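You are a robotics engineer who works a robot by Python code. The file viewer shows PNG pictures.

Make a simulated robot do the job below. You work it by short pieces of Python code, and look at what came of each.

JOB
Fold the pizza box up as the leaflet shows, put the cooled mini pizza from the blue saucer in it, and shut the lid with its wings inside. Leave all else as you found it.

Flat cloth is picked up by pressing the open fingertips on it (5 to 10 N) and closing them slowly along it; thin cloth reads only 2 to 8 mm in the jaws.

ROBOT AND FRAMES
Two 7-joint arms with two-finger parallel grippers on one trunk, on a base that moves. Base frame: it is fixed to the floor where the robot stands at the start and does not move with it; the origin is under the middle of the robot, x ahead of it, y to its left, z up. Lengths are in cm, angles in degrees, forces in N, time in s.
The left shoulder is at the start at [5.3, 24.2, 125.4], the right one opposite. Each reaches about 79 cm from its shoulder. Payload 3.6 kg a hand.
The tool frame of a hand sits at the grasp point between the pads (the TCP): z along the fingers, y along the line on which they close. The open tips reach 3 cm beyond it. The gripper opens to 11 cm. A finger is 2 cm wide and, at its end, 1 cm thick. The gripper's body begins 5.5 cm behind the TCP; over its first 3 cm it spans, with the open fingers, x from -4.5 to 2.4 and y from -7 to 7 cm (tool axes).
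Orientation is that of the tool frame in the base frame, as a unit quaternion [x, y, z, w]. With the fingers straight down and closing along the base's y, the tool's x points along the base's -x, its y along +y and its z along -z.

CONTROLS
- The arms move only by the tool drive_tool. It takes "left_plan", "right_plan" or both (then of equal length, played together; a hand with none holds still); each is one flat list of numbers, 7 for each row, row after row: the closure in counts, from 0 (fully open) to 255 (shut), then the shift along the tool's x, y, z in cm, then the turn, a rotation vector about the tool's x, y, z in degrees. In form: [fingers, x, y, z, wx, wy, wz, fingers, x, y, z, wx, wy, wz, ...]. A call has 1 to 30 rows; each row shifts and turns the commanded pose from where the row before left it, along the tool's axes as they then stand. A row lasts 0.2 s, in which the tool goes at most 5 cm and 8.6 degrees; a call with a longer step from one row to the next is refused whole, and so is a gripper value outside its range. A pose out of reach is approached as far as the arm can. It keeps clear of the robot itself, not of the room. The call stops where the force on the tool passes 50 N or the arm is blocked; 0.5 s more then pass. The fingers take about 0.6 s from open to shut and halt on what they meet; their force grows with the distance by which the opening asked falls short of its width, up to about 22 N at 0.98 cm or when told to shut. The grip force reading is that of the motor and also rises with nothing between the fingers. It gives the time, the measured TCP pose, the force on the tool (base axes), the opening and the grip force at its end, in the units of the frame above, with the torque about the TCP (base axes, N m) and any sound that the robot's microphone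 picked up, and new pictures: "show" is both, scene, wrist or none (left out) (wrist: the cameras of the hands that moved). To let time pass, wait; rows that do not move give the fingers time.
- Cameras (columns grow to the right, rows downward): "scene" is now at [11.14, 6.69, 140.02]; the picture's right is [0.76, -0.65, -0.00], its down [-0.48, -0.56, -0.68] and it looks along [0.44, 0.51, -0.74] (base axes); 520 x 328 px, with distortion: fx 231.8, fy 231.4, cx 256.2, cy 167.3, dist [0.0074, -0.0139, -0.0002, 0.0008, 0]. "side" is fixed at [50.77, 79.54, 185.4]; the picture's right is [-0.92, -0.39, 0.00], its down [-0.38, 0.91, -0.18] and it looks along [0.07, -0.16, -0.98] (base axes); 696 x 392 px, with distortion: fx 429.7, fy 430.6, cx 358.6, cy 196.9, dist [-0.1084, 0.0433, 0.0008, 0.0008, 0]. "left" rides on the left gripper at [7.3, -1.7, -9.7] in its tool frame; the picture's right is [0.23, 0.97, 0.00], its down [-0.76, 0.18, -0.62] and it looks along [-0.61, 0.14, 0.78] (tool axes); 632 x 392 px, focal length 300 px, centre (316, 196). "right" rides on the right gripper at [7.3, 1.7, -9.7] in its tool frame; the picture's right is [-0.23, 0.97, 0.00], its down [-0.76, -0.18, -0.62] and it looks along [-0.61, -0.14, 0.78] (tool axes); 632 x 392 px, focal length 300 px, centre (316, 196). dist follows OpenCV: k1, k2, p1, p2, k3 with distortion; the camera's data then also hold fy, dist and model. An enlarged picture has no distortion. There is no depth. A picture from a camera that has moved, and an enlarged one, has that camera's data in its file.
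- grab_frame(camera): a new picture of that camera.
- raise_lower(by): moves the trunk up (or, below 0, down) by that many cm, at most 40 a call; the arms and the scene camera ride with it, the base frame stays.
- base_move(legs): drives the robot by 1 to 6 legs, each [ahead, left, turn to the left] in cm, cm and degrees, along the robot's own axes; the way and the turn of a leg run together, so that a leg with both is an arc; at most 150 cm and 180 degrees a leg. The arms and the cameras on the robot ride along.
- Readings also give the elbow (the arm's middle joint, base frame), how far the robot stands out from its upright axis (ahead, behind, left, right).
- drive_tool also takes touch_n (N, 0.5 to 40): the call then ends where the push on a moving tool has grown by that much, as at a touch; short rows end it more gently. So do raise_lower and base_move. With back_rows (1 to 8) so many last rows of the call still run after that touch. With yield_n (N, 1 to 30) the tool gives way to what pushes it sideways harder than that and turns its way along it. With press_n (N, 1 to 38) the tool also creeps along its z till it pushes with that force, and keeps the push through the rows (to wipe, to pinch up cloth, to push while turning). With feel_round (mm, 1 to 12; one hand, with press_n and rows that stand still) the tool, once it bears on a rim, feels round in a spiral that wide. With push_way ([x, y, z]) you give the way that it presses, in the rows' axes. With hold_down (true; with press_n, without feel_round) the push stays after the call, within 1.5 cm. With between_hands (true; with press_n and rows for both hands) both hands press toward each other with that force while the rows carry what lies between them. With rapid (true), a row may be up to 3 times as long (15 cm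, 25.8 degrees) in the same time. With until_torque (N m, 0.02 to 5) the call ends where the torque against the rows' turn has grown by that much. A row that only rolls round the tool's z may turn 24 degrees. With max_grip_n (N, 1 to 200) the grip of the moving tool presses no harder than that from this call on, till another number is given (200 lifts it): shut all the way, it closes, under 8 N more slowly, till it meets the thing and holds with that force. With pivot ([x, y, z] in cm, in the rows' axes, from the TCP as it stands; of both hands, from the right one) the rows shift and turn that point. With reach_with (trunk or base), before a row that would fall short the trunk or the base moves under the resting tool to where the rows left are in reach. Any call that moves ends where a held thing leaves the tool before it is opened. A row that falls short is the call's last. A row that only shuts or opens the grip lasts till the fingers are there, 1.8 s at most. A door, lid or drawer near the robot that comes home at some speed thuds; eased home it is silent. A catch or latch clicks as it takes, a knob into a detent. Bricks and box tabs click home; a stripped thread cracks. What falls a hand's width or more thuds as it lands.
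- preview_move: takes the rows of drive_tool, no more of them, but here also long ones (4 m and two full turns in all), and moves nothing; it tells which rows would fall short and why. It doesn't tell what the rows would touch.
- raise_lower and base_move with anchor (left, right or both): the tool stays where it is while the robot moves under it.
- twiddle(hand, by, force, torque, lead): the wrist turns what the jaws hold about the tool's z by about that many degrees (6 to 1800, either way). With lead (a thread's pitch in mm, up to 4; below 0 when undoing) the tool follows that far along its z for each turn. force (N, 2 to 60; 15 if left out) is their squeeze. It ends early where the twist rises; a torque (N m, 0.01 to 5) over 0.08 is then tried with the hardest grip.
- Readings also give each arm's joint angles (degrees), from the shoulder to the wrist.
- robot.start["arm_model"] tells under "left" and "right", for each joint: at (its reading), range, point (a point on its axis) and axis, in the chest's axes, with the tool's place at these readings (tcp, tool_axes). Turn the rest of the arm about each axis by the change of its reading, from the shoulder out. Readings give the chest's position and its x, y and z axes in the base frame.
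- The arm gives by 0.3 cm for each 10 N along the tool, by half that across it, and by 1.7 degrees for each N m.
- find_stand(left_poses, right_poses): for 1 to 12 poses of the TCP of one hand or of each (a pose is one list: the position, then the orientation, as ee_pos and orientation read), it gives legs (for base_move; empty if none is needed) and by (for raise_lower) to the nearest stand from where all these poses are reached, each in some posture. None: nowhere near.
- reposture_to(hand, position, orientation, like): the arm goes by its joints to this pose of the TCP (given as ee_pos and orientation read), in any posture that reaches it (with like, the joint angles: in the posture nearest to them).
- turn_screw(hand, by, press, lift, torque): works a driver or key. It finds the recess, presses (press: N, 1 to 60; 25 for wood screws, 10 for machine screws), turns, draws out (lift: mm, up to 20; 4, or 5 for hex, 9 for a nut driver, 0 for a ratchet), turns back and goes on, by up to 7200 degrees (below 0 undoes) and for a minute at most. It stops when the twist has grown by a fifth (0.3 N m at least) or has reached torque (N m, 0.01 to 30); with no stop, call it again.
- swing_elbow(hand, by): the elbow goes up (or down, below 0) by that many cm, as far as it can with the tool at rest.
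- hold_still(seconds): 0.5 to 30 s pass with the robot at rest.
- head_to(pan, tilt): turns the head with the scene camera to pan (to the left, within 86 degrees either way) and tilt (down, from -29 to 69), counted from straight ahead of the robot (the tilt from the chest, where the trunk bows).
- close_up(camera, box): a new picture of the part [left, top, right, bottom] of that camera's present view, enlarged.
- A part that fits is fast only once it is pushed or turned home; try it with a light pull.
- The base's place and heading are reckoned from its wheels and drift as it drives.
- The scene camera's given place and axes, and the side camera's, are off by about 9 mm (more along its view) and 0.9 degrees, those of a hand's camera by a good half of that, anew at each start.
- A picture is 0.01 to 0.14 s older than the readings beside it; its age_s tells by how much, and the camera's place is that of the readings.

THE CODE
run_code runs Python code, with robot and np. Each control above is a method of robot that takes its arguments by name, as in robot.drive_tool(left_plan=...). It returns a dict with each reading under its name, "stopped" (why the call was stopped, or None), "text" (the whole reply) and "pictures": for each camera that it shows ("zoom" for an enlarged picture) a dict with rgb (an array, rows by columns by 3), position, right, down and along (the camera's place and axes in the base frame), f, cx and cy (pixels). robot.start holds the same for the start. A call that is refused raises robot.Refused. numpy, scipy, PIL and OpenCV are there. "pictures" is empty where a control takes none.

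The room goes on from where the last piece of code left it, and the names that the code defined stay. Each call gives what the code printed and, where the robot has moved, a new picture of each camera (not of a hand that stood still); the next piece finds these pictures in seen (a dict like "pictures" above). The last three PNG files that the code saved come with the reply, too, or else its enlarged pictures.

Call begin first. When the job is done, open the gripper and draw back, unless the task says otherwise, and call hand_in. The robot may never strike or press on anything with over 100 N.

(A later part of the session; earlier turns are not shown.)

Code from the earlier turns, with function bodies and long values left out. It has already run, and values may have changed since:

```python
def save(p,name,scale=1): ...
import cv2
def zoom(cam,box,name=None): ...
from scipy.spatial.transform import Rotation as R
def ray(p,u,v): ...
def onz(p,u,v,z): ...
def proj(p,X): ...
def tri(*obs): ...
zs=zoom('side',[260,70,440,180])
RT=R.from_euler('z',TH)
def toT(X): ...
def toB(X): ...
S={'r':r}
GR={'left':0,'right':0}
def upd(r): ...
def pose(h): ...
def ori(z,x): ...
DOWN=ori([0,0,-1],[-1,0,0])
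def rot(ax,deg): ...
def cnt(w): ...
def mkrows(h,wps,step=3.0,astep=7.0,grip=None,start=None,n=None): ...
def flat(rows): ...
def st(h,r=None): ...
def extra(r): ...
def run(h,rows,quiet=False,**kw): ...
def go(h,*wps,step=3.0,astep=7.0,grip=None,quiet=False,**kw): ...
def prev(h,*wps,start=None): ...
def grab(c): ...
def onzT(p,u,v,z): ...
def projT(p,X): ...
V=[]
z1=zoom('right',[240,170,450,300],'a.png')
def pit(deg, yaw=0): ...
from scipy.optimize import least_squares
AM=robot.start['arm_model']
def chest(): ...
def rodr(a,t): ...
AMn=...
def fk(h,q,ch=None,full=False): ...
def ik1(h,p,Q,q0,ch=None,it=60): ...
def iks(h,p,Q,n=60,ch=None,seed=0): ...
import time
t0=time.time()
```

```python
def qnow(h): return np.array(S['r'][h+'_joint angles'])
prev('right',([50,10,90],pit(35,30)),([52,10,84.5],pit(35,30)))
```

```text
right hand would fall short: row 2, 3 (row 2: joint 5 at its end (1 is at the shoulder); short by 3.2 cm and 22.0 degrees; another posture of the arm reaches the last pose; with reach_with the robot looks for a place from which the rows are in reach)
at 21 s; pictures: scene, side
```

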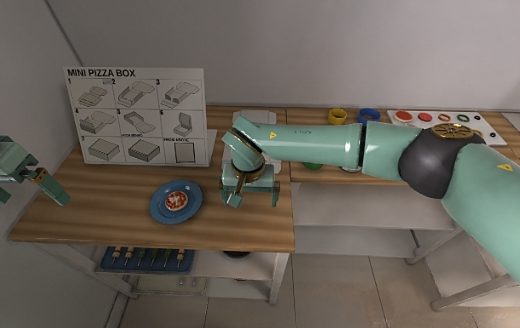

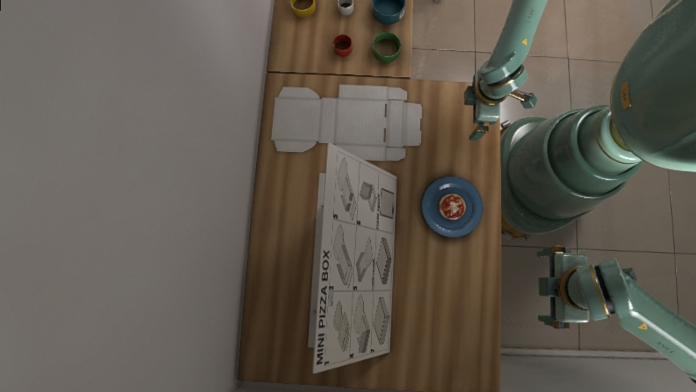

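```python
def tilt(dirdeg,t,xdeg):
    """fingers lean by t toward compass dirdeg (0=+u ahead,90=+v left); camera side xdeg (before leaning)"""
    Q0=ori([0,0,-1],[np.cos(np.radians(xdeg)),np.sin(np.radians(xdeg)),0])
    d=np.array([np.cos(np.radians(dirdeg)),np.sin(np.radians(dirdeg)),0]); ax=np.cross([0,0,-1.],d)
    return R.from_rotvec(ax*np.radians(t))*Q0
def branches(h,p,Q,zmin=103,n=50):
    o=iks(h,p,Q,n); res={}
    for mg,q in o:
        el=fk(h,q,full=True)[2][3]
        if el[2]<zmin: continue
        k=int(np.sign(q[5]))
        if k not in res: res[k]=(round(mg),q.round().astype(int).tolist(),el.round().tolist())
    return res
for h,s in (('right',1),('left',-1)):
    for name,p,Q in [('vert cam near',[50,14-8*s,83],tilt(0,0,180)),('vert cam out',[50,14-8*s,83],tilt(0,0,-90*s)),('in35 cam out',[50,14-3*s,83],tilt(90*s,35,-90*s)),('in45 cam up',[50,14-3*s,83],tilt(90*s,45,90*s)),('in30 cam near',[50,14-3*s,83],tilt(90*s,30,180)),('fw30 near',[62,16,83],tilt(0,30,180)),('fw45 up',[44,14,83],tilt(0,45,0))]:
        print(h,name,branches(h,p,Q))
```

```text
right vert cam near {-1: (45, [60, 22, -80, 80, 87, -97, 88], [33.0, -17.0, 108.0]), 1: (22, [66, 22, -90, 80, -142, 89, -145], [35.0, -17.0, 111.0])}
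right vert cam out {-1: (32, [82, 19, -115, 80, 101, -69, -4], [38.0, -15.0, 117.0]), 1: (23, [67, 22, -91, 80, -141, 89, 126], [35.0, -17.0, 111.0])}
right in35 cam out {1: (51, [60, 28, -85, 79, -105, 54, 115], [32.0, -20.0, 109.0]), -1: (50, [51, 27, -70, 79, 97, -65, -34], [30.0, -20.0, 105.0])}
right in45 cam up {1: (49, [44, 26, -61, 76, -110, 63, -82], [28.0, -20.0, 103.0]), -1: (37, [66, 30, -98, 76, 127, -39, 119], [33.0, -21.0, 111.0])}
right in30 cam near {-1: (50, [66, 27, -94, 79, 102, -52, 60], [34.0, -20.0, 111.0]), 1: (20, [58, 27, -82, 79, -116, 61, -152], [32.0, -20.0, 108.0])}
right fw30 near {-1: (21, [56, -2, -70, 51, 42, -74, 80], [33.0, -4.0, 106.0]), 1: (21, [76, -2, -114, 51, -142, 58, -116], [37.0, -4.0, 114.0])}
right fw45 up {-1: (26, [70, 10, -121, 101, 43, -100, -29], [36.0, -11.0, 110.0]), 1: (18, [50, 17, -98, 101, 146, 103, 66], [30.0, -14.0, 103.0])}
left vert cam near {-1: (37, [60, 14, -80, 74, 87, -98, 89], [33.0, 45.0, 108.0]), 1: (24, [68, 14, -92, 74, -140, 89, -143], [35.0, 45.0, 111.0])}
left vert cam out {-1: (35, [79, 12, -110, 74, 100, -75, -3], [37.0, 44.0, 115.0]), 1: (21, [66, 14, -89, 74, -143, 91, 125], [35.0, 45.0, 110.0])}
left in35 cam out {1: (44, [59, 21, -82, 74, -111, 57, 116], [32.0, 49.0, 107.0]), -1: (43, [54, 20, -74, 74, 96, -63, -33], [31.0, 48.0, 106.0])}
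left in45 cam up {-1: (41, [64, 23, -96, 72, 123, -40, 124], [33.0, 50.0, 110.0])}
left in30 cam near {-1: (42, [68, 19, -97, 74, 103, -51, 61], [35.0, 48.0, 111.0]), 1: (21, [58, 19, -80, 74, -120, 63, -151], [32.0, 48.0, 107.0])}
left fw30 near {-1: (20, [57, -3, -70, 49, 42, -72, 78], [33.0, 36.0, 107.0]), 1: (19, [75, -4, -113, 49, -141, 57, -118], [36.0, 36.0, 114.0])}
left fw45 up {-1: (26, [68, 3, -118, 94, 44, -100, -32], [35.0, 40.0, 109.0])}
at 21 s; pictures: none, as the robot has not moved
```

```python
def repost(h,p,Q,like):
    r=upd(robot.reposture_to(hand=h,position=toB(p).tolist(),orientation=(RT*Q).as_quat().tolist(),like=[float(x) for x in like])); extra(r); st(h); print(qnow(h)); return r
go('right',([42,0,104],DOWN))
b=branches('right',[42,0,104],DOWN); print(b)
repost('right',[42,0,104],DOWN,[75,30,-85,100,110,-110,80])
```

```text
>> right joints allow a turn about the tool's z of: [330.0, -40.0]
r t=22.8 p=[ 42.16   0.1  104.04] z=[ 0.  0. -1.] x=[-1. -0. -0.] F=[-0.23  0.83  0.7 ] w=11.0 gf=0.1 stop=None 
{-1: (23, [77, 42, -73, 121, 125, -126, 121], [33.0, -27.0, 118.0]), 1: (23, [88, 44, -85, 121, -132, 113, -139], [33.0, -28.0, 122.0])}
r t=27.9 p=[ 42.22   0.11 104.05] z=[-0.  0. -1.] x=[-1.  0.  0.] F=[ 0.79 -0.18  0.5 ] w=11.0 gf=0.0 stop=None 
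[  89.3   43.9  -87.7  120.8  121.3 -110.4  113.3]
at 28 s; pictures: scene, right, side
```

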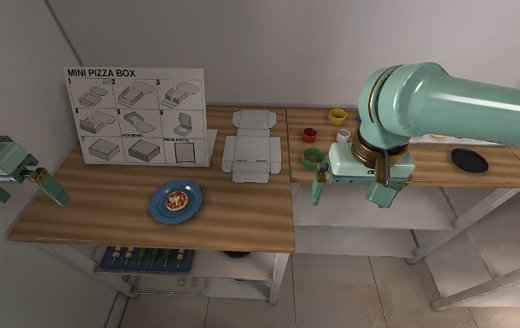

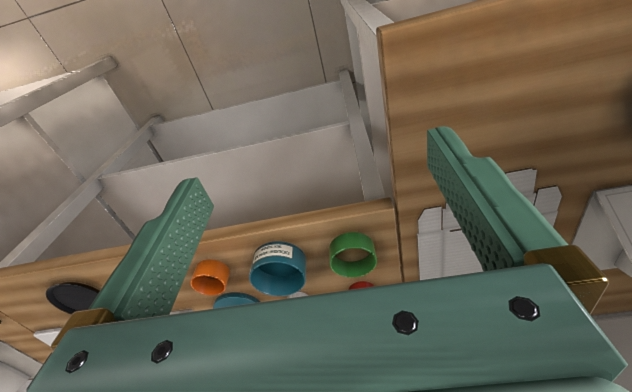

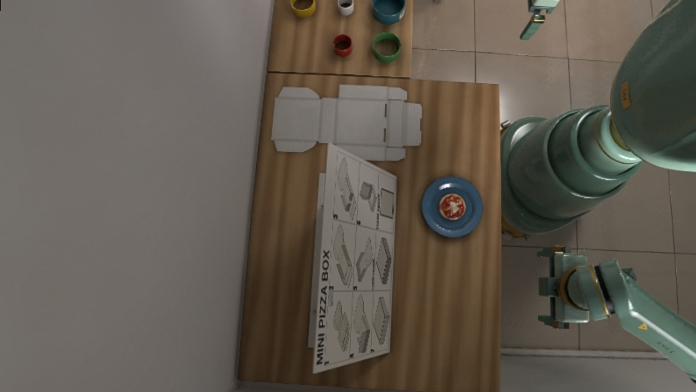

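```python
prev('right',([50,15,93],pit(40)),([52,17,85],pit(40)))
go('right',([50,15,93],pit(40)),([52,17,85],pit(40)))
p=grab('right'); V.append(p); print(toT(p['position']))
uv=projT(p,[[61,8,80],[61,30,80],[100,19,80]]); print(uv)
z=zoom('right',[190,230,470,392]); save(np.rot90(z['rgb'],2).copy(),'a.png',2)
```

```text
every row is in reach
   >> right joints allow a turn about the tool's z of: [100.0, -330.0]
r t=30.7 p=[51.79 17.15 85.08] z=[ 0.77  0.   -0.64] x=[-0.64 -0.   -0.77] F=[ 0.14 -0.79 -1.2 ] w=11.0 gf=0.0 stop=None 
[39.51 18.79 85.73]
[[205.91 150.59]
 [512.38  84.95]
 [355.53 171.25]]
at 31 s; pictures: scene, right, side, a.png
```

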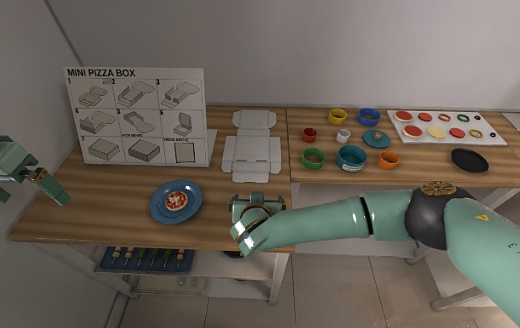

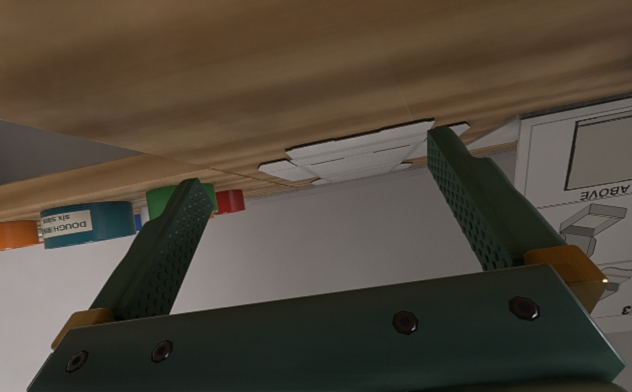

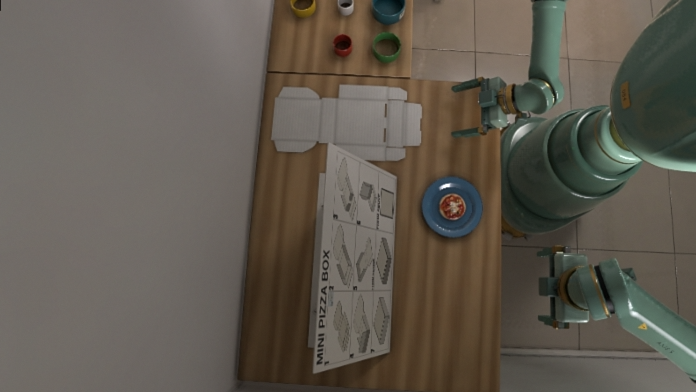

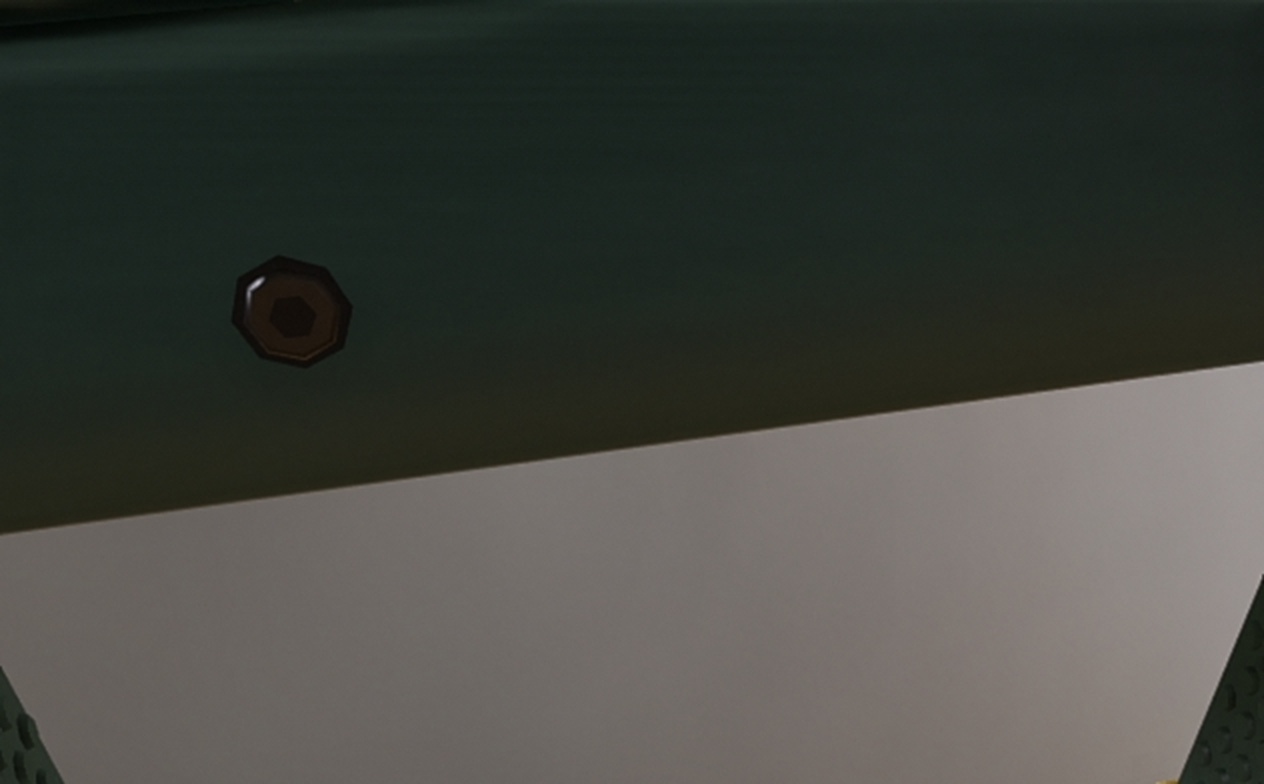

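```python
def wz(cam,X,half=60,name='a.png',sc=1.5,flip=None):
    p=grab(cam); u,v=projT(p,X)[0]; H,W=p['rgb'].shape[:2]; a=W/H
    u=np.clip(u,half*a,W-half*a); v=np.clip(v,half,H-half)
    z=zoom(cam,[float(u-half*a),float(v-half),float(u+half*a),float(v+half)])
    if flip is None: flip=z['down'][2]>0
    if flip:
        z=dict(z); z['rgb']=np.rot90(z['rgb'],2).copy(); z['right']=-np.array(z['right']); z['down']=-np.array(z['down']); z['cx']=W-1-z['cx'] if False else z['rgb'].shape[1]-1-z['cx']; z['cy']=z['rgb'].shape[0]-1-z['cy']
    if sc!=1:
        z=dict(z); z['rgb']=cv2.resize(z['rgb'],None,fx=sc,fy=sc,interpolation=cv2.INTER_CUBIC); z['f']*=sc; z['cx']=(z['cx']+.5)*sc-.5; z['cy']=(z['cy']+.5)*sc-.5
    if name: save(z,name)
    return z
za=wz('right',[66,19,80],72,'a.png',2)
zb=wz('right',[68,11,80],33,'b.png',1.5)
```

```text
at 31 s; pictures: a.png, b.png
```

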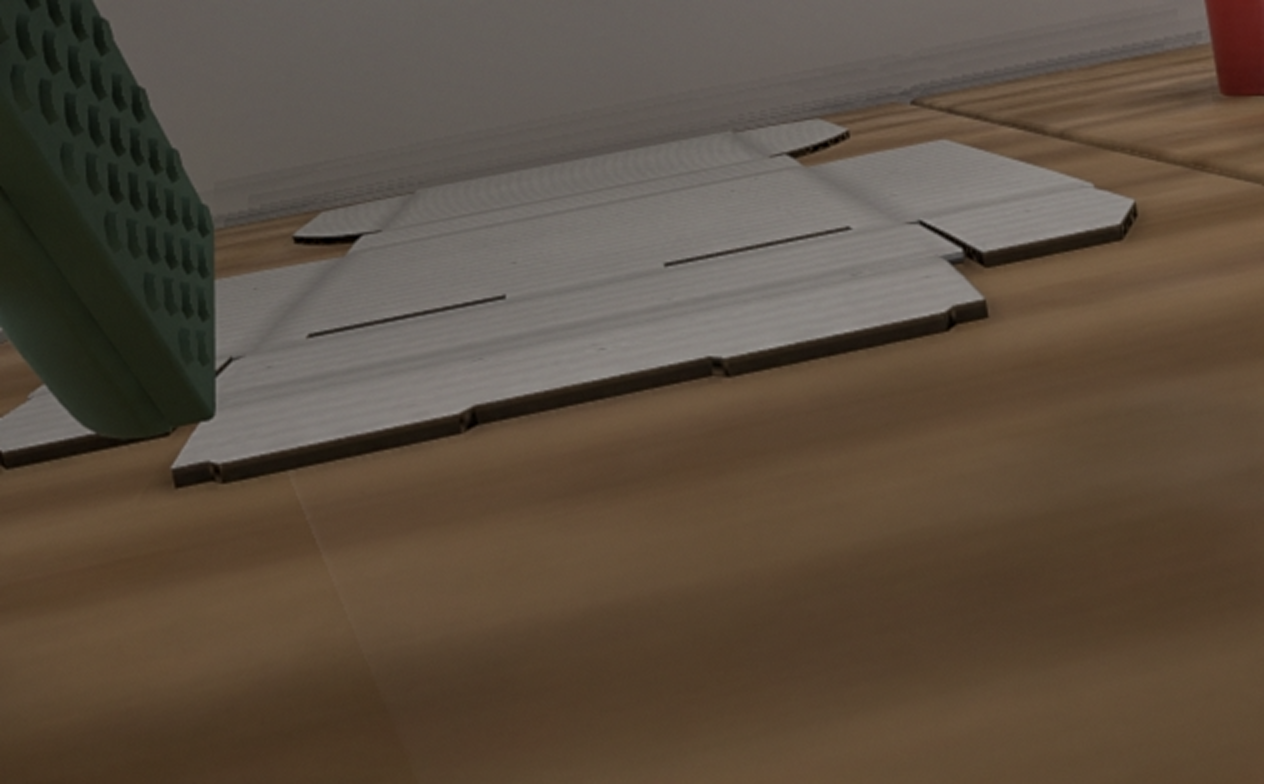

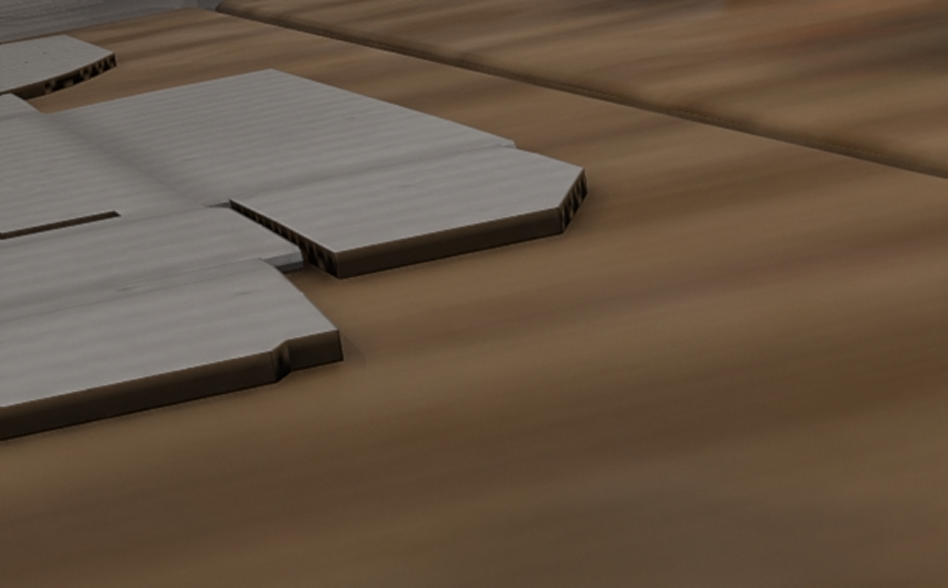

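```python
def extra(r):
    known=('time_s','left_','right_','trunk travel','robot x','stands out','chest ','head pan','right joints allow','left joints allow')
    t=[l for l in r['text'].split('\n') if not l.startswith(known)]
    if t: print('   >>',' | '.join(t))
def st(h,r=None):
    r=r or S['r']; p,q=pose(h); M=q.as_matrix()
    print(f"{h[0]} t={r['time_s']} p={p} z={M[:,2]} x={M[:,0]} F={toT(r[h+'_wrist_force'])} w={r[h+'_width']} gf={r[h+'_finger_force']}", 'STOP' if r['stopped'] else '')
print(onzT(za,173,470,80.33),onzT(za,986,300,80.33))
Q=pit(60)
prev('right',([62.4,18.8,86],Q),([62.4,18.8,83],Q),([37,14.5,83],Q))
go('right',([55,18.8,88],Q,cnt(8)),([62.8,18.8,85.5],Q))
z=wz('right',[64,19,80],100,'a.png')
```

```text
[65.51 25.99 80.33] [65.72 13.04 80.33]
every row is in reach
r t=33.1 p=[62.57 18.55 85.43] z=[ 0.51 -0.   -0.86] x=[-0.86 -0.   -0.51] F=[0.2  1.42 0.1 ] w=8.0 gf=0.0
at 33 s; pictures: scene, right, side, a.png
```

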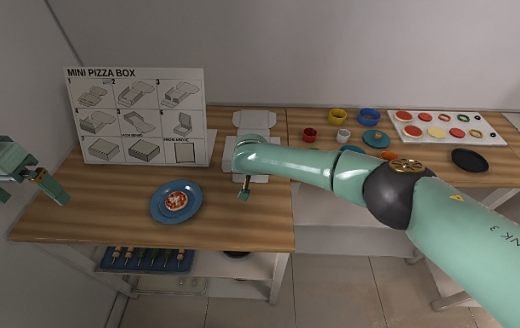

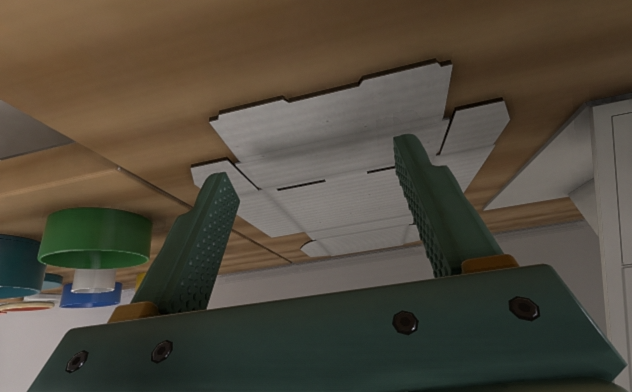

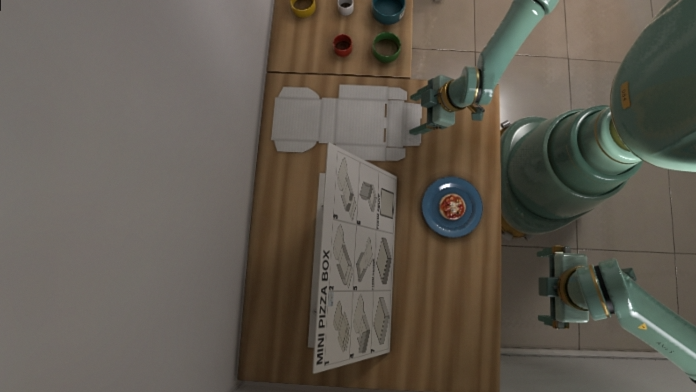

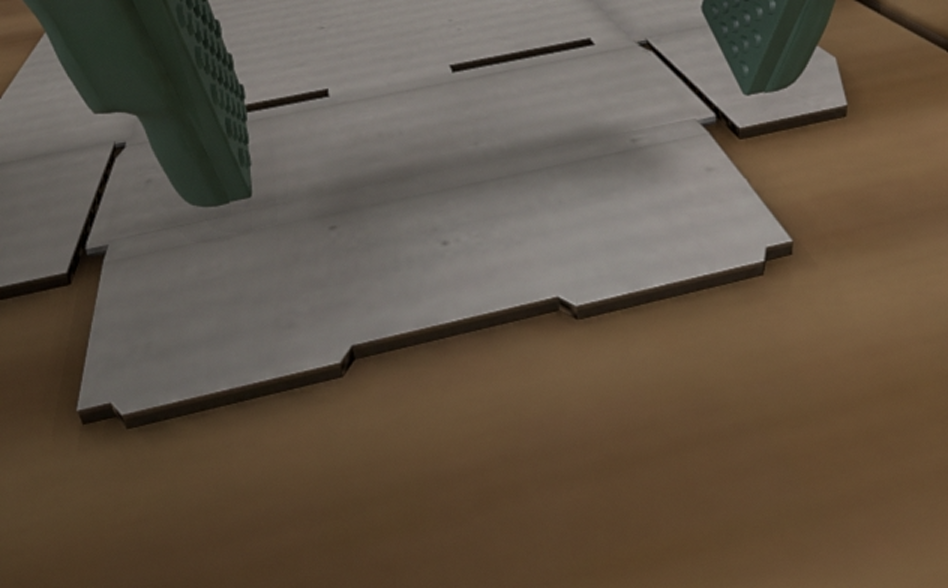

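```python
zc1=z
go('right',([60,18,97],pit(80),0)); zc2=wz('right',[67,19,80],95,'a.png')
Q=tilt(0,10,-110)
prev('right',([60,14,97],Q)); go('right',([60,14,97],Q)); zc3=wz('right',[67,19,80],120,'b.png')
```

```text
r t=34.3 p=[60.36 17.74 96.78] z=[ 0.17  0.01 -0.98] x=[-0.98 -0.   -0.17] F=[ 0.48  0.15 -0.5 ] w=10.98 gf=0.1 
every row is in reach
r t=36.7 p=[59.87 14.25 97.21] z=[ 0.17 -0.   -0.99] x=[-0.34 -0.94 -0.06] F=[-0.38  0.14  1.2 ] w=10.98 gf=0.2
at 37 s; pictures: scene, right, side, a.png, b.png
```

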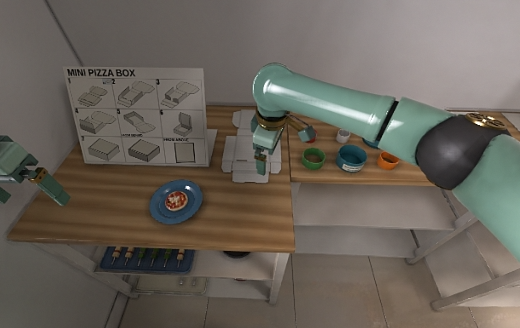

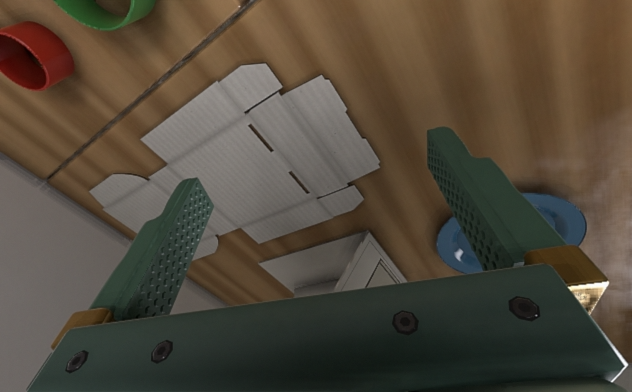

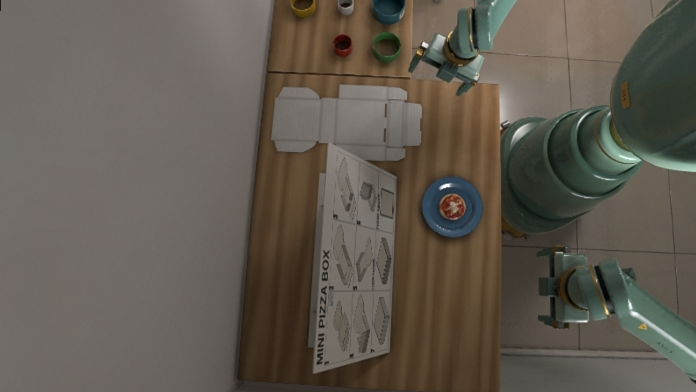

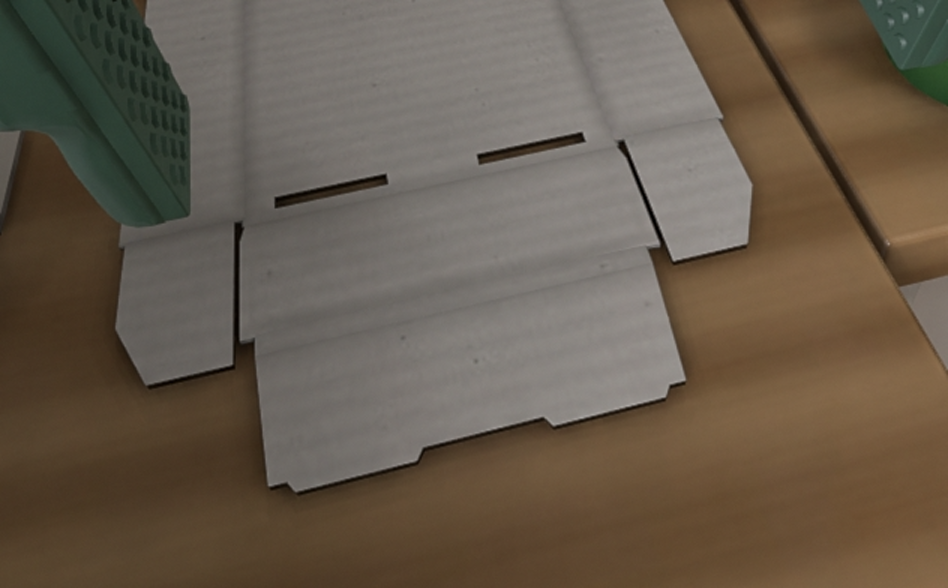

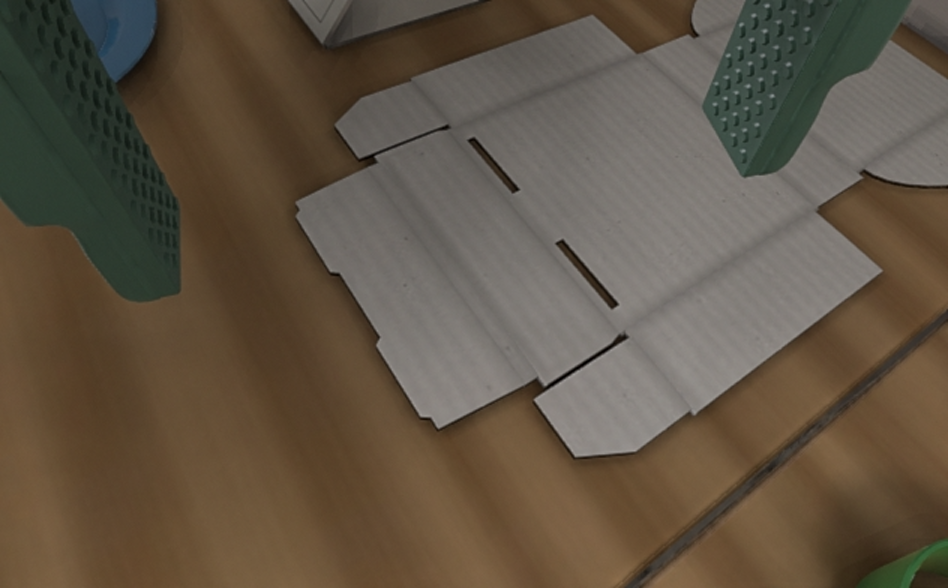

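```python
for z_ in (za,zb,zc1,zc2,zc3): z_['flip']=True
CAL={'right':np.zeros(6),'left':np.zeros(6),'scene':np.zeros(6),'side':np.zeros(6)}
def corr(p,c):
    s=-1 if p.get('flip') else 1
    M=np.stack([s*np.array(p['right']),s*np.array(p['down']),np.array(p['along'])],1)
    U,_,Vt=np.linalg.svd(M); M=U@Vt
    q=dict(p); q['position']=np.array(p['position'])+M@c[:3]; M2=M@R.from_rotvec(np.radians(c[3:])).as_matrix()
    q['right']=s*M2[:,0]; q['down']=s*M2[:,1]; q['along']=M2[:,2]; return q
OBS=[('right',za,dict(A=(173,469),B=(986,300),eRi=(983,252),eR1=(1120,222),eR2=(1135,201),sRb=(943,140),sLL=(308,334),sLR=(505,295),sRL=(665,263),sRR=(851,227))),
('right',zc1,dict(A=(78,410),B=(792,241),eRi=(739,126),eR1=(846,105),eR2=(836,57),sLR=(328,90),sRL=(450,65),sRR=(591,39))),
('right',z1,dict(B=(133,260),A=(558,188),eRi=(142,346),eR1=(64,356),eLi=(595,273))),
('right',zc2,dict(A=(269,486),B=(685,380),eRi=(674,261),eR1=(748,243),eR2=(752,183),eLi=(233,366),eL1=(148,385),eL2=(116,329),sLL=(275,198),sLR=(386,175),sRL=(477,155),sRR=(583,133),sRf=(722,118),sLf=(120,246))),
('right',zc3,dict(A=(296,202),B=(440,428),eRi=(535,400),eR1=(576,456),eR2=(636,451),eLi=(360,158),eL1=(335,124),eL2=(361,97),sLL=(474,138),sLR=(519,190),sRL=(563,239),sRR=(619,305),sRf=(695,415),sRb=(882,270),sLb=(593,15),sLf=(412,78))),
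('side',zs,dict(A=(592,269),B=(596,123),eRi=(548,109),eR1=(549,78),eR2=(523,65),eLi=(543,279),eL1=(541,310),eL2=(514,323),sRb=(311,54),sRf=(482,61),sLL=(467,258),sLR=(468,210),sRL=(470,170),sRR=(471,122)))]
names=sorted({k for o in OBS for k in o[2]}); ZT=80.05; ZC=80.33
x0=np.r_[np.zeros(12),np.concatenate([next(onzT(o[1],*o[2][k],ZC)[:2] for o in OBS[::-1] if k in o[2]) for k in names])]
def res(x):
    cs={'right':x[:6],'side':x[6:12]}; Pn={k:np.r_[x[12+2*i:14+2*i],ZC] for i,k in enumerate(names)}; e=[]
    for cam,p,d in OBS:
        pc=corr(p,cs[cam]); uv=projT(pc,[Pn[k] for k in d]); e+=list(((uv-np.array(list(d.values())))/2).ravel())
    return np.r_[e,x[:6]/0.5,x[6:12]/1.0]
sol=least_squares(res,x0); print(sol.x[:12],np.sqrt(np.mean(sol.fun**2))*2)
for i,k in enumerate(names): print(k,sol.x[12+2*i:14+2*i])
print((sol.fun*2).round(1))
```

```text
[ 0.16 -0.8  -0.16  0.18  0.38 -0.26  0.08 -0.01  0.43 -0.49 -0.26 -0.69] 1.2262230605424815
A [61.65 25.4 ]
B [61.86 14.31]
eL1 [65.19 28.72]
eL2 [67.16 29.8 ]
eLi [65.2  26.35]
eR1 [65.52 11.08]
eR2 [67.55 10.11]
eRi [65.5  13.44]
sLL [70.77 25.21]
sLR [70.84 21.55]
sLb [82.87 30.2 ]
sLf [70.13 30.  ]
sRL [70.94 18.48]
sRR [70.98 14.8 ]
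sRb [83.2  10.22]
sRf [70.41  9.98]
[ 1.5 -5.   0.1 -1.4  1.2  0.7  0.9  3.6  0.8  1.4  0.6  4.2  0.9 -0.1
  0.6  0.6  0.3  1.2 -0.1  1.4 -0.7  1.4  1.7  0.3  1.2  2.1  1.9  0.5
 -0.3  1.8 -0.7  0.9  0.1  1.5  0.2  1.   3.5  1.1  3.6 -0.   1.2 -0.6
  2.7  1.   2.2 -0.4  0.8 -0.1  0.9 -1.2 -0.8 -2.4 -0.4 -1.5 -0.1 -0.2
  1.8 -1.6 -0.3 -1.  -0.2 -0.4 -0.4 -0.1  0.3 -1.1  0.2 -1.5  0.2 -1.4
  1.4 -1.1  0.3 -1.1 -1.6  0.3 -2.  -0.3 -0.4 -1.6  0.2  0.   0.7 -0.5
 -1.8  1.1 -1.   0.8 -0.7  0.8 -1.2 -1.4 -0.1 -0.4 -0.5 -0.4  0.3 -0.1
 -0.7 -1.4  0.6 -0.6 -0.   0.  -1.8  0.1  0.7 -0.2 -0.1  0.3 -0.8  0.1
 -0.7  0.9 -1.5 -0.   0.  -0.7  0.7  0.1 -0.4 -0.1 -0.1 -0.4  1.1  0.
 -0.1  0.3  0.7 -0.  -0.4 -0.3  0.9  0.1  0.6 -3.2 -0.6  0.7  1.5 -1.1
  0.2 -0.   0.9 -1.  -0.5 -1.4]
at 37 s; pictures: none, as the robot has not moved
```

```python
CAL['right']=sol.x[:6].copy(); CAL['side']=sol.x[6:12].copy()
TH=np.radians(21.0); RT=R.from_euler('z',TH)
def grab(c): return corr(robot.grab_frame(camera=c)['pictures'][c],CAL[c])
def zoom(cam,box,name=None):
    z=corr(robot.close_up(camera=cam,box=box)['pictures']['zoom'],CAL[cam])
    if name: save(z,name)
    return z
def wz(cam,X,half=60,name='a.png',sc=1.5,flip=None):
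    p=grab(cam); u,v=projT(p,X)[0]; H,W=p['rgb'].shape[:2]; a=W/H
    u=np.clip(u,half*a+1,W-half*a-1); v=np.clip(v,half,H-half)
    z=zoom(cam,[float(u-half*a),float(v-half),float(u+half*a),float(v+half)])
    if flip is None: flip=z['down'][2]>0.0 and cam in('left','right')
    if flip:
        z['rgb']=np.rot90(z['rgb'],2).copy(); z['right']=-np.array(z['right']); z['down']=-np.array(z['down']); z['cx']=z['rgb'].shape[1]-1-z['cx']; z['cy']=z['rgb'].shape[0]-1-z['cy']; z['flip']=True
    if sc!=1:
        z['rgb']=cv2.resize(z['rgb'],None,fx=sc,fy=sc,interpolation=cv2.INTER_CUBIC); z['f']*=sc; z['cx']=(z['cx']+.5)*sc-.5; z['cy']=(z['cy']+.5)*sc-.5
    z['cam']=cam
    if name: save(z,name)
    return z
zs1=wz('side',[72,19,80.3],45,'a.png',2)
zs2=wz('side',[91,19,80.3],45,'b.png',2)
p=grab('right'); pp,qq=pose('right')
im=cv2.resize(p['rgb'],None,fx=2,fy=2,interpolation=cv2.INTER_CUBIC)
for x in(-1,1):
    for y in(-6.5,-5.5,5.5,6.5):
        u,v=projT(p,pp+qq.apply([x,y,3]))[0]; cv2.circle(im,(int(2*u+.5),int(2*v+.5)),3,(255,0,0),-1)
save(im,'c.png')
```

```text
at 37 s; pictures: a.png, b.png, c.png
```

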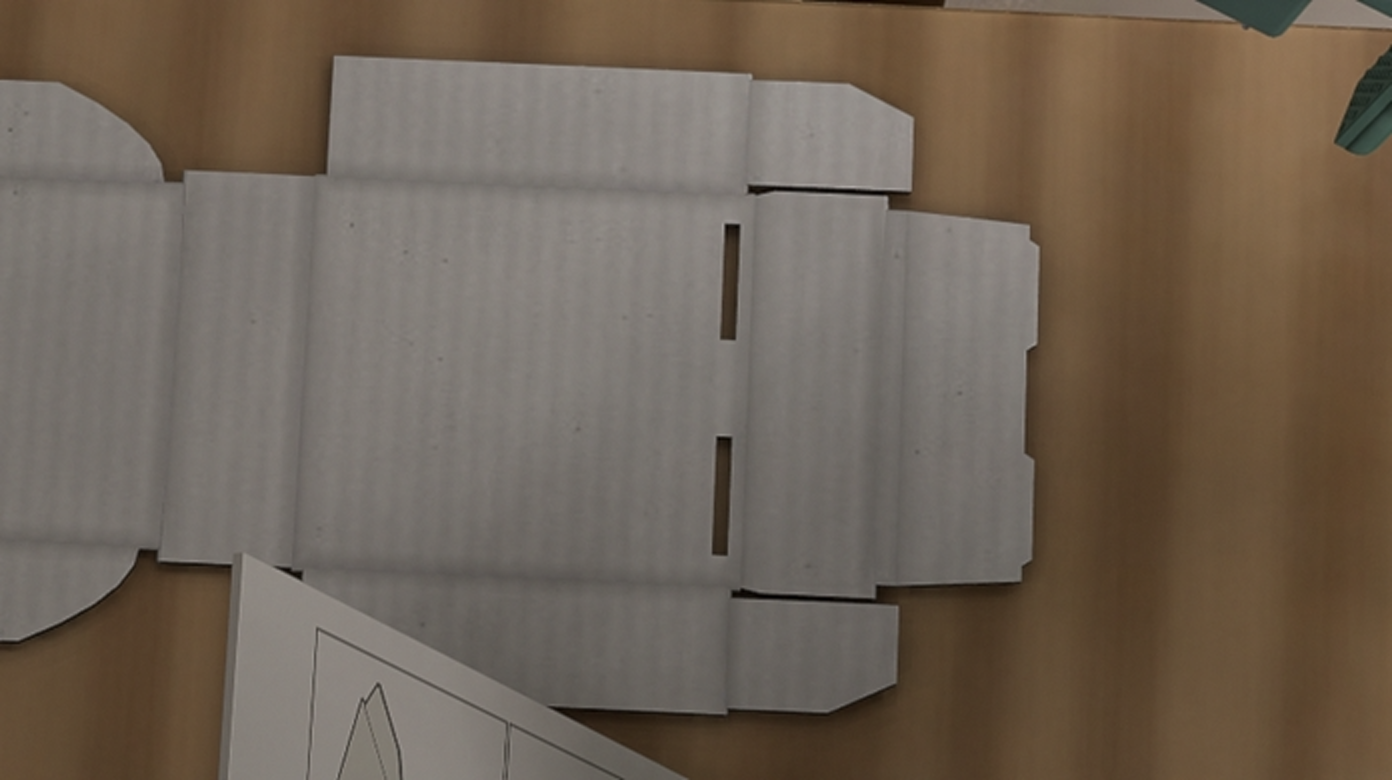

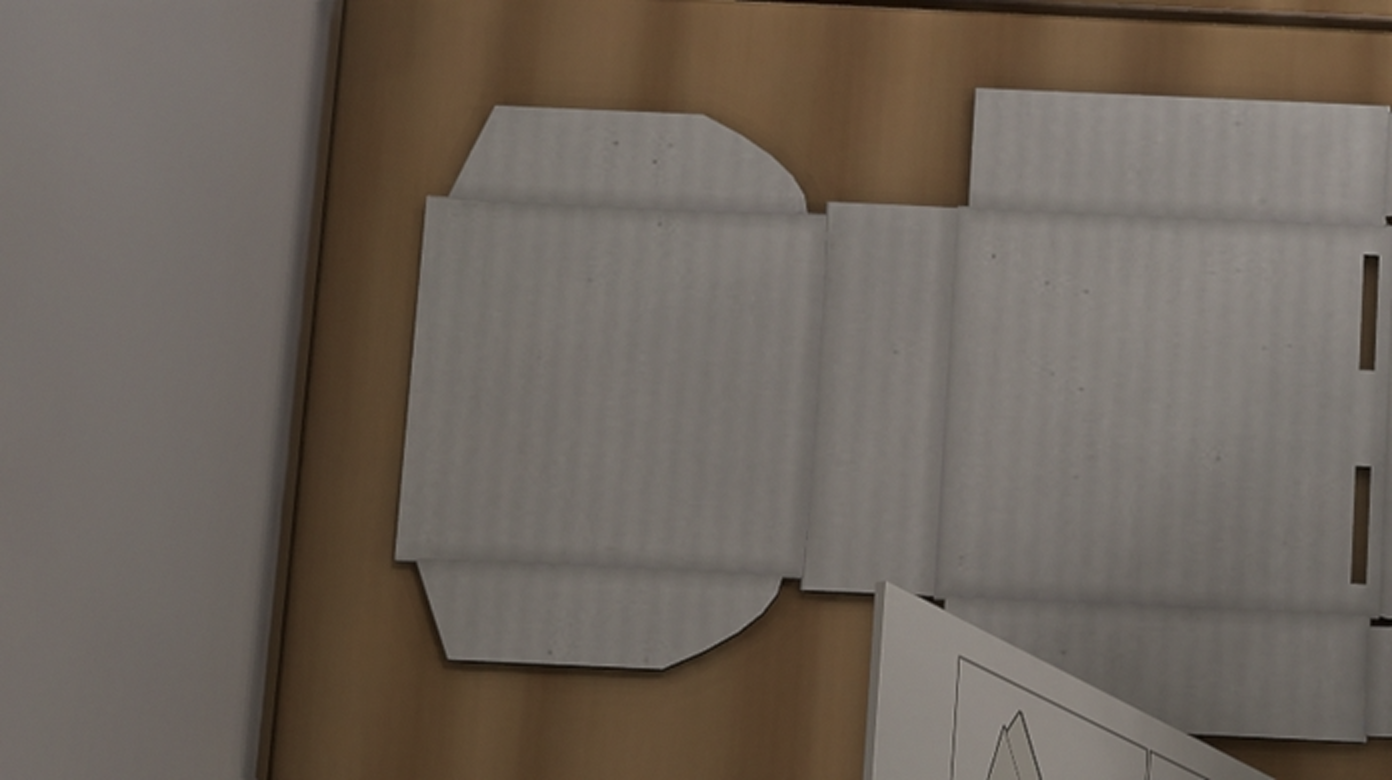

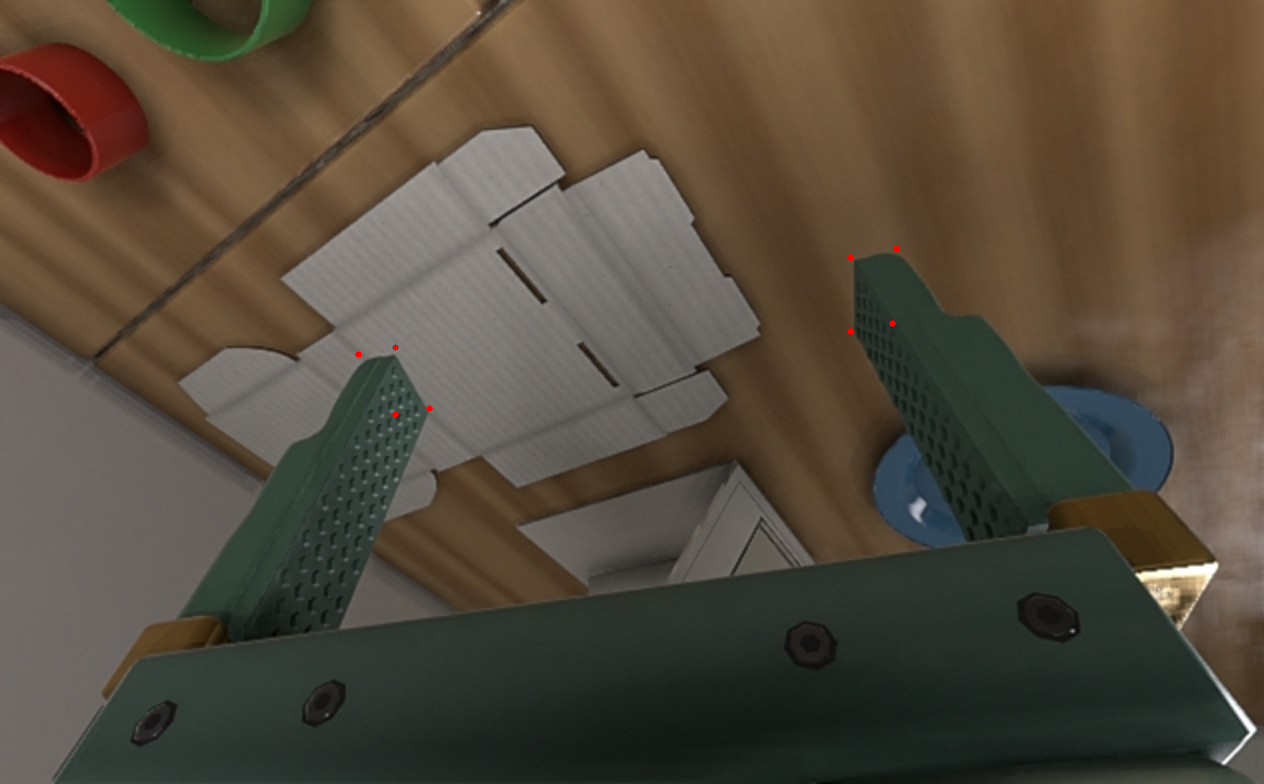

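```python
for k,v in dict(sRb=(334,56),sRf=(752,74),sRroot_b=(328,176),sRroot_f=(749,186),earRtop=(752,81),eR2=(850,84),eR1=(913,117),eRi=(912,191),frR1=(888,197),frR0=(750,195),innR0=(888,209),innR1=(905,211),B=(1029,225),tabR=(1039,246),tabR2=(1037,344),mid=(1027,351),A=(1021,581),frL1=(876,597),sLf=(727,713),eLi=(898,605),sRR0=(725,224),sRR1=(740,225),sRL0=(720,339),sLL0=(712,554),sLR0=(717,436),backR1=(185,171),backR0=(316,175),backL1=(159,560),lidR0=(183,183),frontcrease=(746,390),backcrease=(305,380)).items(): print(k,onzT(zs1,*v,ZC))
for k,v in dict(lidRt=(427,196),lidLt=(395,559),wR0=(449,197),wR1=(496,106),wR2=(703,114),wR3=(770,152),wR4=(802,190),wR5=(807,213),wL1=(447,658),wL2=(662,668),wL5=(781,578),lidL0=(802,577)).items(): print(k,onzT(zs2,*v,ZC))
sd=grab('side')
for k,v in dict(tFR=(502,84),tFL=(501,390),tBR=(267,73),t2F=(412,77),pizza=(452,206),leafBR=(397,177),green=(386,47)).items(): print(k,onzT(sd,*v,ZT))
print(onzT(zs1,1390,30,ZT),onzT(zs1,945,8,ZT))
```

```text
sRb [83.33  8.77 80.33]
sRf [70.63  8.76 80.33]
sRroot_b [83.3  12.62 80.33]
sRroot_f [70.59 12.35 80.33]
earRtop [70.62  8.99 80.33]
eR2 [67.65  8.95 80.33]
eR1 [65.71  9.92 80.33]
eRi [65.67 12.28 80.33]
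frR1 [66.39 12.5  80.33]
frR0 [70.55 12.63 80.33]
innR0 [66.38 12.89 80.33]
innR1 [65.86 12.93 80.33]
B [62.12 13.2  80.33]
tabR [61.81 13.85 80.33]
tabR2 [61.8  16.94 80.33]
mid [62.09 17.17 80.33]
A [62.1  24.31 80.33]
frL1 [66.37 25.   80.33]
sLf [70.65 28.74 80.33]
eLi [65.72 25.21 80.33]
sRR0 [71.27 13.59 80.33]
sRR1 [70.82 13.6  80.33]
sRL0 [71.28 17.22 80.33]
sLL0 [71.27 23.91 80.33]
sLR0 [71.26 20.26 80.33]
backR1 [87.62 12.67 80.33]
backR0 [83.66 12.61 80.33]
backL1 [87.64 24.86 80.33]
lidR0 [87.66 13.05 80.33]
frontcrease [70.45 18.78 80.33]
backcrease [83.63 19.09 80.33]
lidRt [99.84 13.02 80.33]
lidLt [99.88 24.52 80.33]
wR0 [99.17 13.02 80.33]
wR1 [97.97 10.02 80.33]
wR2 [91.62  9.99 80.33]
wR3 [89.49 11.12 80.33]
wR4 [88.44 12.3  80.33]
wR5 [88.24 13.03 80.33]
wL1 [98.08 27.5  80.33]
wL2 [91.66 27.5  80.33]
wL5 [88.29 24.56 80.33]
lidL0 [87.67 24.5  80.33]
tFR [40.52  6.19 80.05]
tFL [41.11 82.72 80.05]
tBR [102.72   6.14  80.05]
t2F [64.43  5.63 80.05]
pizza [53.69 39.34 80.05]
leafBR [67.57 32.67 80.05]
green [71.54 -2.69 80.05]
[51.25  6.31 80.05] [64.81  6.23 80.05]
at 37 s; pictures: none, as the robot has not moved
```

```python
Q=pit(55)
go('right',([60,18.8,92],pit(70),cnt(8)),([63.3,18.8,85],Q))
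r=go('right',([63.3,18.8,82],Q),step=0.25,touch_n=3)
p0,_=pose('right')
dn=Q.inv().apply([0,0,-1]).tolist()
r=go('right',(p0,Q),(p0,Q),(p0+[-6,-1,0],Q),step=0.6,press_n=5,push_way=dn)
zs1=wz('side',[72,19,80.3],70,'a.png',1)
```

```text
r t=40.0 p=[63.54 18.36 85.1 ] z=[ 0.57 -0.   -0.82] x=[-0.82  0.   -0.57] F=[ 0.09 -0.04  0.2 ] w=7.98 gf=0.1 
   >> stopped in row 9 (right hand): the force on the tool changed by as much as was asked; the commanded pose now lies on the row's line, as far along as the tool got
r t=42.3 p=[63.23 18.99 83.16] z=[ 0.57 -0.   -0.82] x=[-0.82  0.   -0.57] F=[ 0.5  -0.09 -0.2 ] w=7.98 gf=0.1 STOP
r t=45.4 p=[57.2  17.88 83.38] z=[ 0.58  0.   -0.81] x=[-0.81 -0.   -0.58] F=[3.02 0.34 6.7 ] w=7.98 gf=0.0
at 45 s; pictures: scene, right, side, a.png
```

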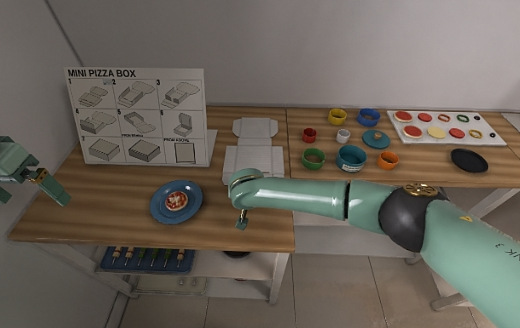

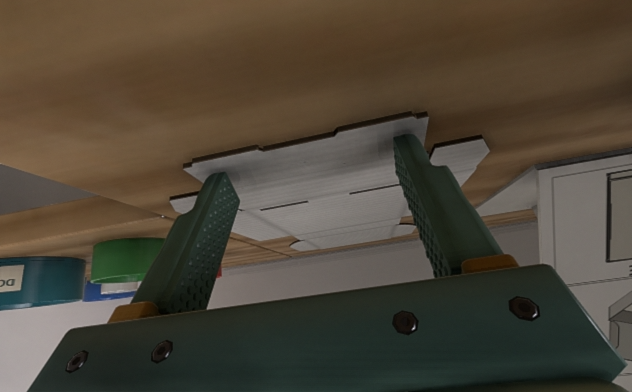

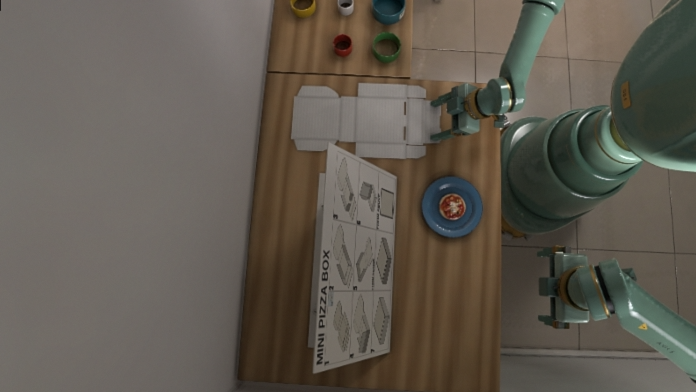

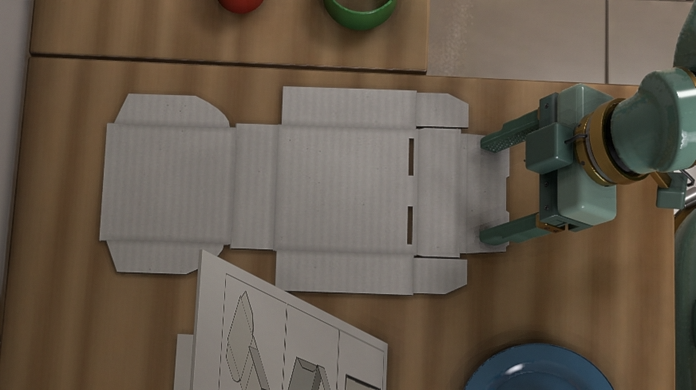

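```python
def campose(h):
    p=robot.grab_frame(camera=h)['pictures'][h]; s=1 if h=='right' else -1
    M=np.stack([p['right'],p['down'],p['along']],1)
    return toT(p['position']),RT.inv().as_matrix()@M
np.set_printoptions(precision=3,suppress=True)
for i in range(3):
    upd(robot.hold_still(seconds=0.5)); p,q=pose('right'); c,M=campose('right')
    print(p,fk('right',qnow('right'))[0],q.inv().apply(c-p),S['r']['chest position'],qnow('right'))
print(q.as_matrix().T@M)
print(robot.start['pictures']['right']['position'],robot.start['right_ee_pos'],robot.start['pictures']['right']['right'],robot.start['right_orientation'])
for i in range(4):
    go('right',(p0+[-6-2*(i+1),-1-0.35*(i+1),0.2],Q),step=0.6,press_n=5,push_way=dn,quiet=True) if False else None
rows=[[GR['right'],*Q.inv().apply([-0.5,-0.1,0]),0,0,0]]*4
for i in range(5):
    run('right',rows,press_n=5,push_way=dn,quiet=True); p,q=pose('right'); c,M=campose('right')
    print(p,fk('right',qnow('right'))[0],q.inv().apply(c-p),S['r']['chest position'],toT(S['r']['right_wrist_force']))
np.set_printoptions(precision=2,suppress=True)
```

```text
[57.197 17.88  83.38 ] [57.219 17.978 83.227] [ 7.411  1.876 -9.768] [0.32, 17.07, 125.49] [ 63.9   1.9 -96.1  66.7  46.8 -76.  106.2]
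[57.197 17.88  83.38 ] [57.221 17.983 83.227] [ 7.411  1.876 -9.768] [0.32, 17.07, 125.49] [ 63.9   1.9 -96.1  66.7  46.8 -76.  106.2]
[57.197 17.88  83.38 ] [57.224 17.992 83.227] [ 7.411  1.876 -9.768] [0.32, 17.08, 125.49] [ 63.9   1.9 -96.1  66.7  46.8 -76.  106.3]
[[-0.229 -0.762 -0.605]
 [ 0.973 -0.178 -0.145]
 [ 0.003 -0.622  0.783]]
[ 21.06   4.39 107.44] [28.53, 2.68, 97.66] [ 0.229  0.974 -0.001] [0.001, 1.0, 0.0, 0.0]
[55.15  17.627 83.39 ] [55.198 17.646 83.271] [ 7.204  1.693 -9.719] [0.32, 17.07, 125.49] [2.556 0.519 6.6  ]
[53.093 17.067 83.34 ] [53.13  17.283 83.35 ] [ 7.412  1.836 -9.717] [0.33, 17.08, 125.49] [2.635 0.167 3.9  ]
[51.171 16.637 83.08 ] [51.072 16.84  83.136] [ 7.254  1.871 -9.948] [0.34, 17.08, 125.49] [ 0.395 -0.366  0.6  ]
[49.238 16.372 82.97 ] [49.373 16.539 83.012] [ 7.339  1.913 -9.695] [0.36, 17.11, 125.49] [ 4.093 -0.5    4.9  ]
[47.27  16.046 83.01 ] [47.272 16.08  82.97 ] [ 7.392  1.827 -9.718] [0.34, 17.1, 125.49] [4.896 0.477 5.2  ]
at 53 s; pictures: scene, right, side
```

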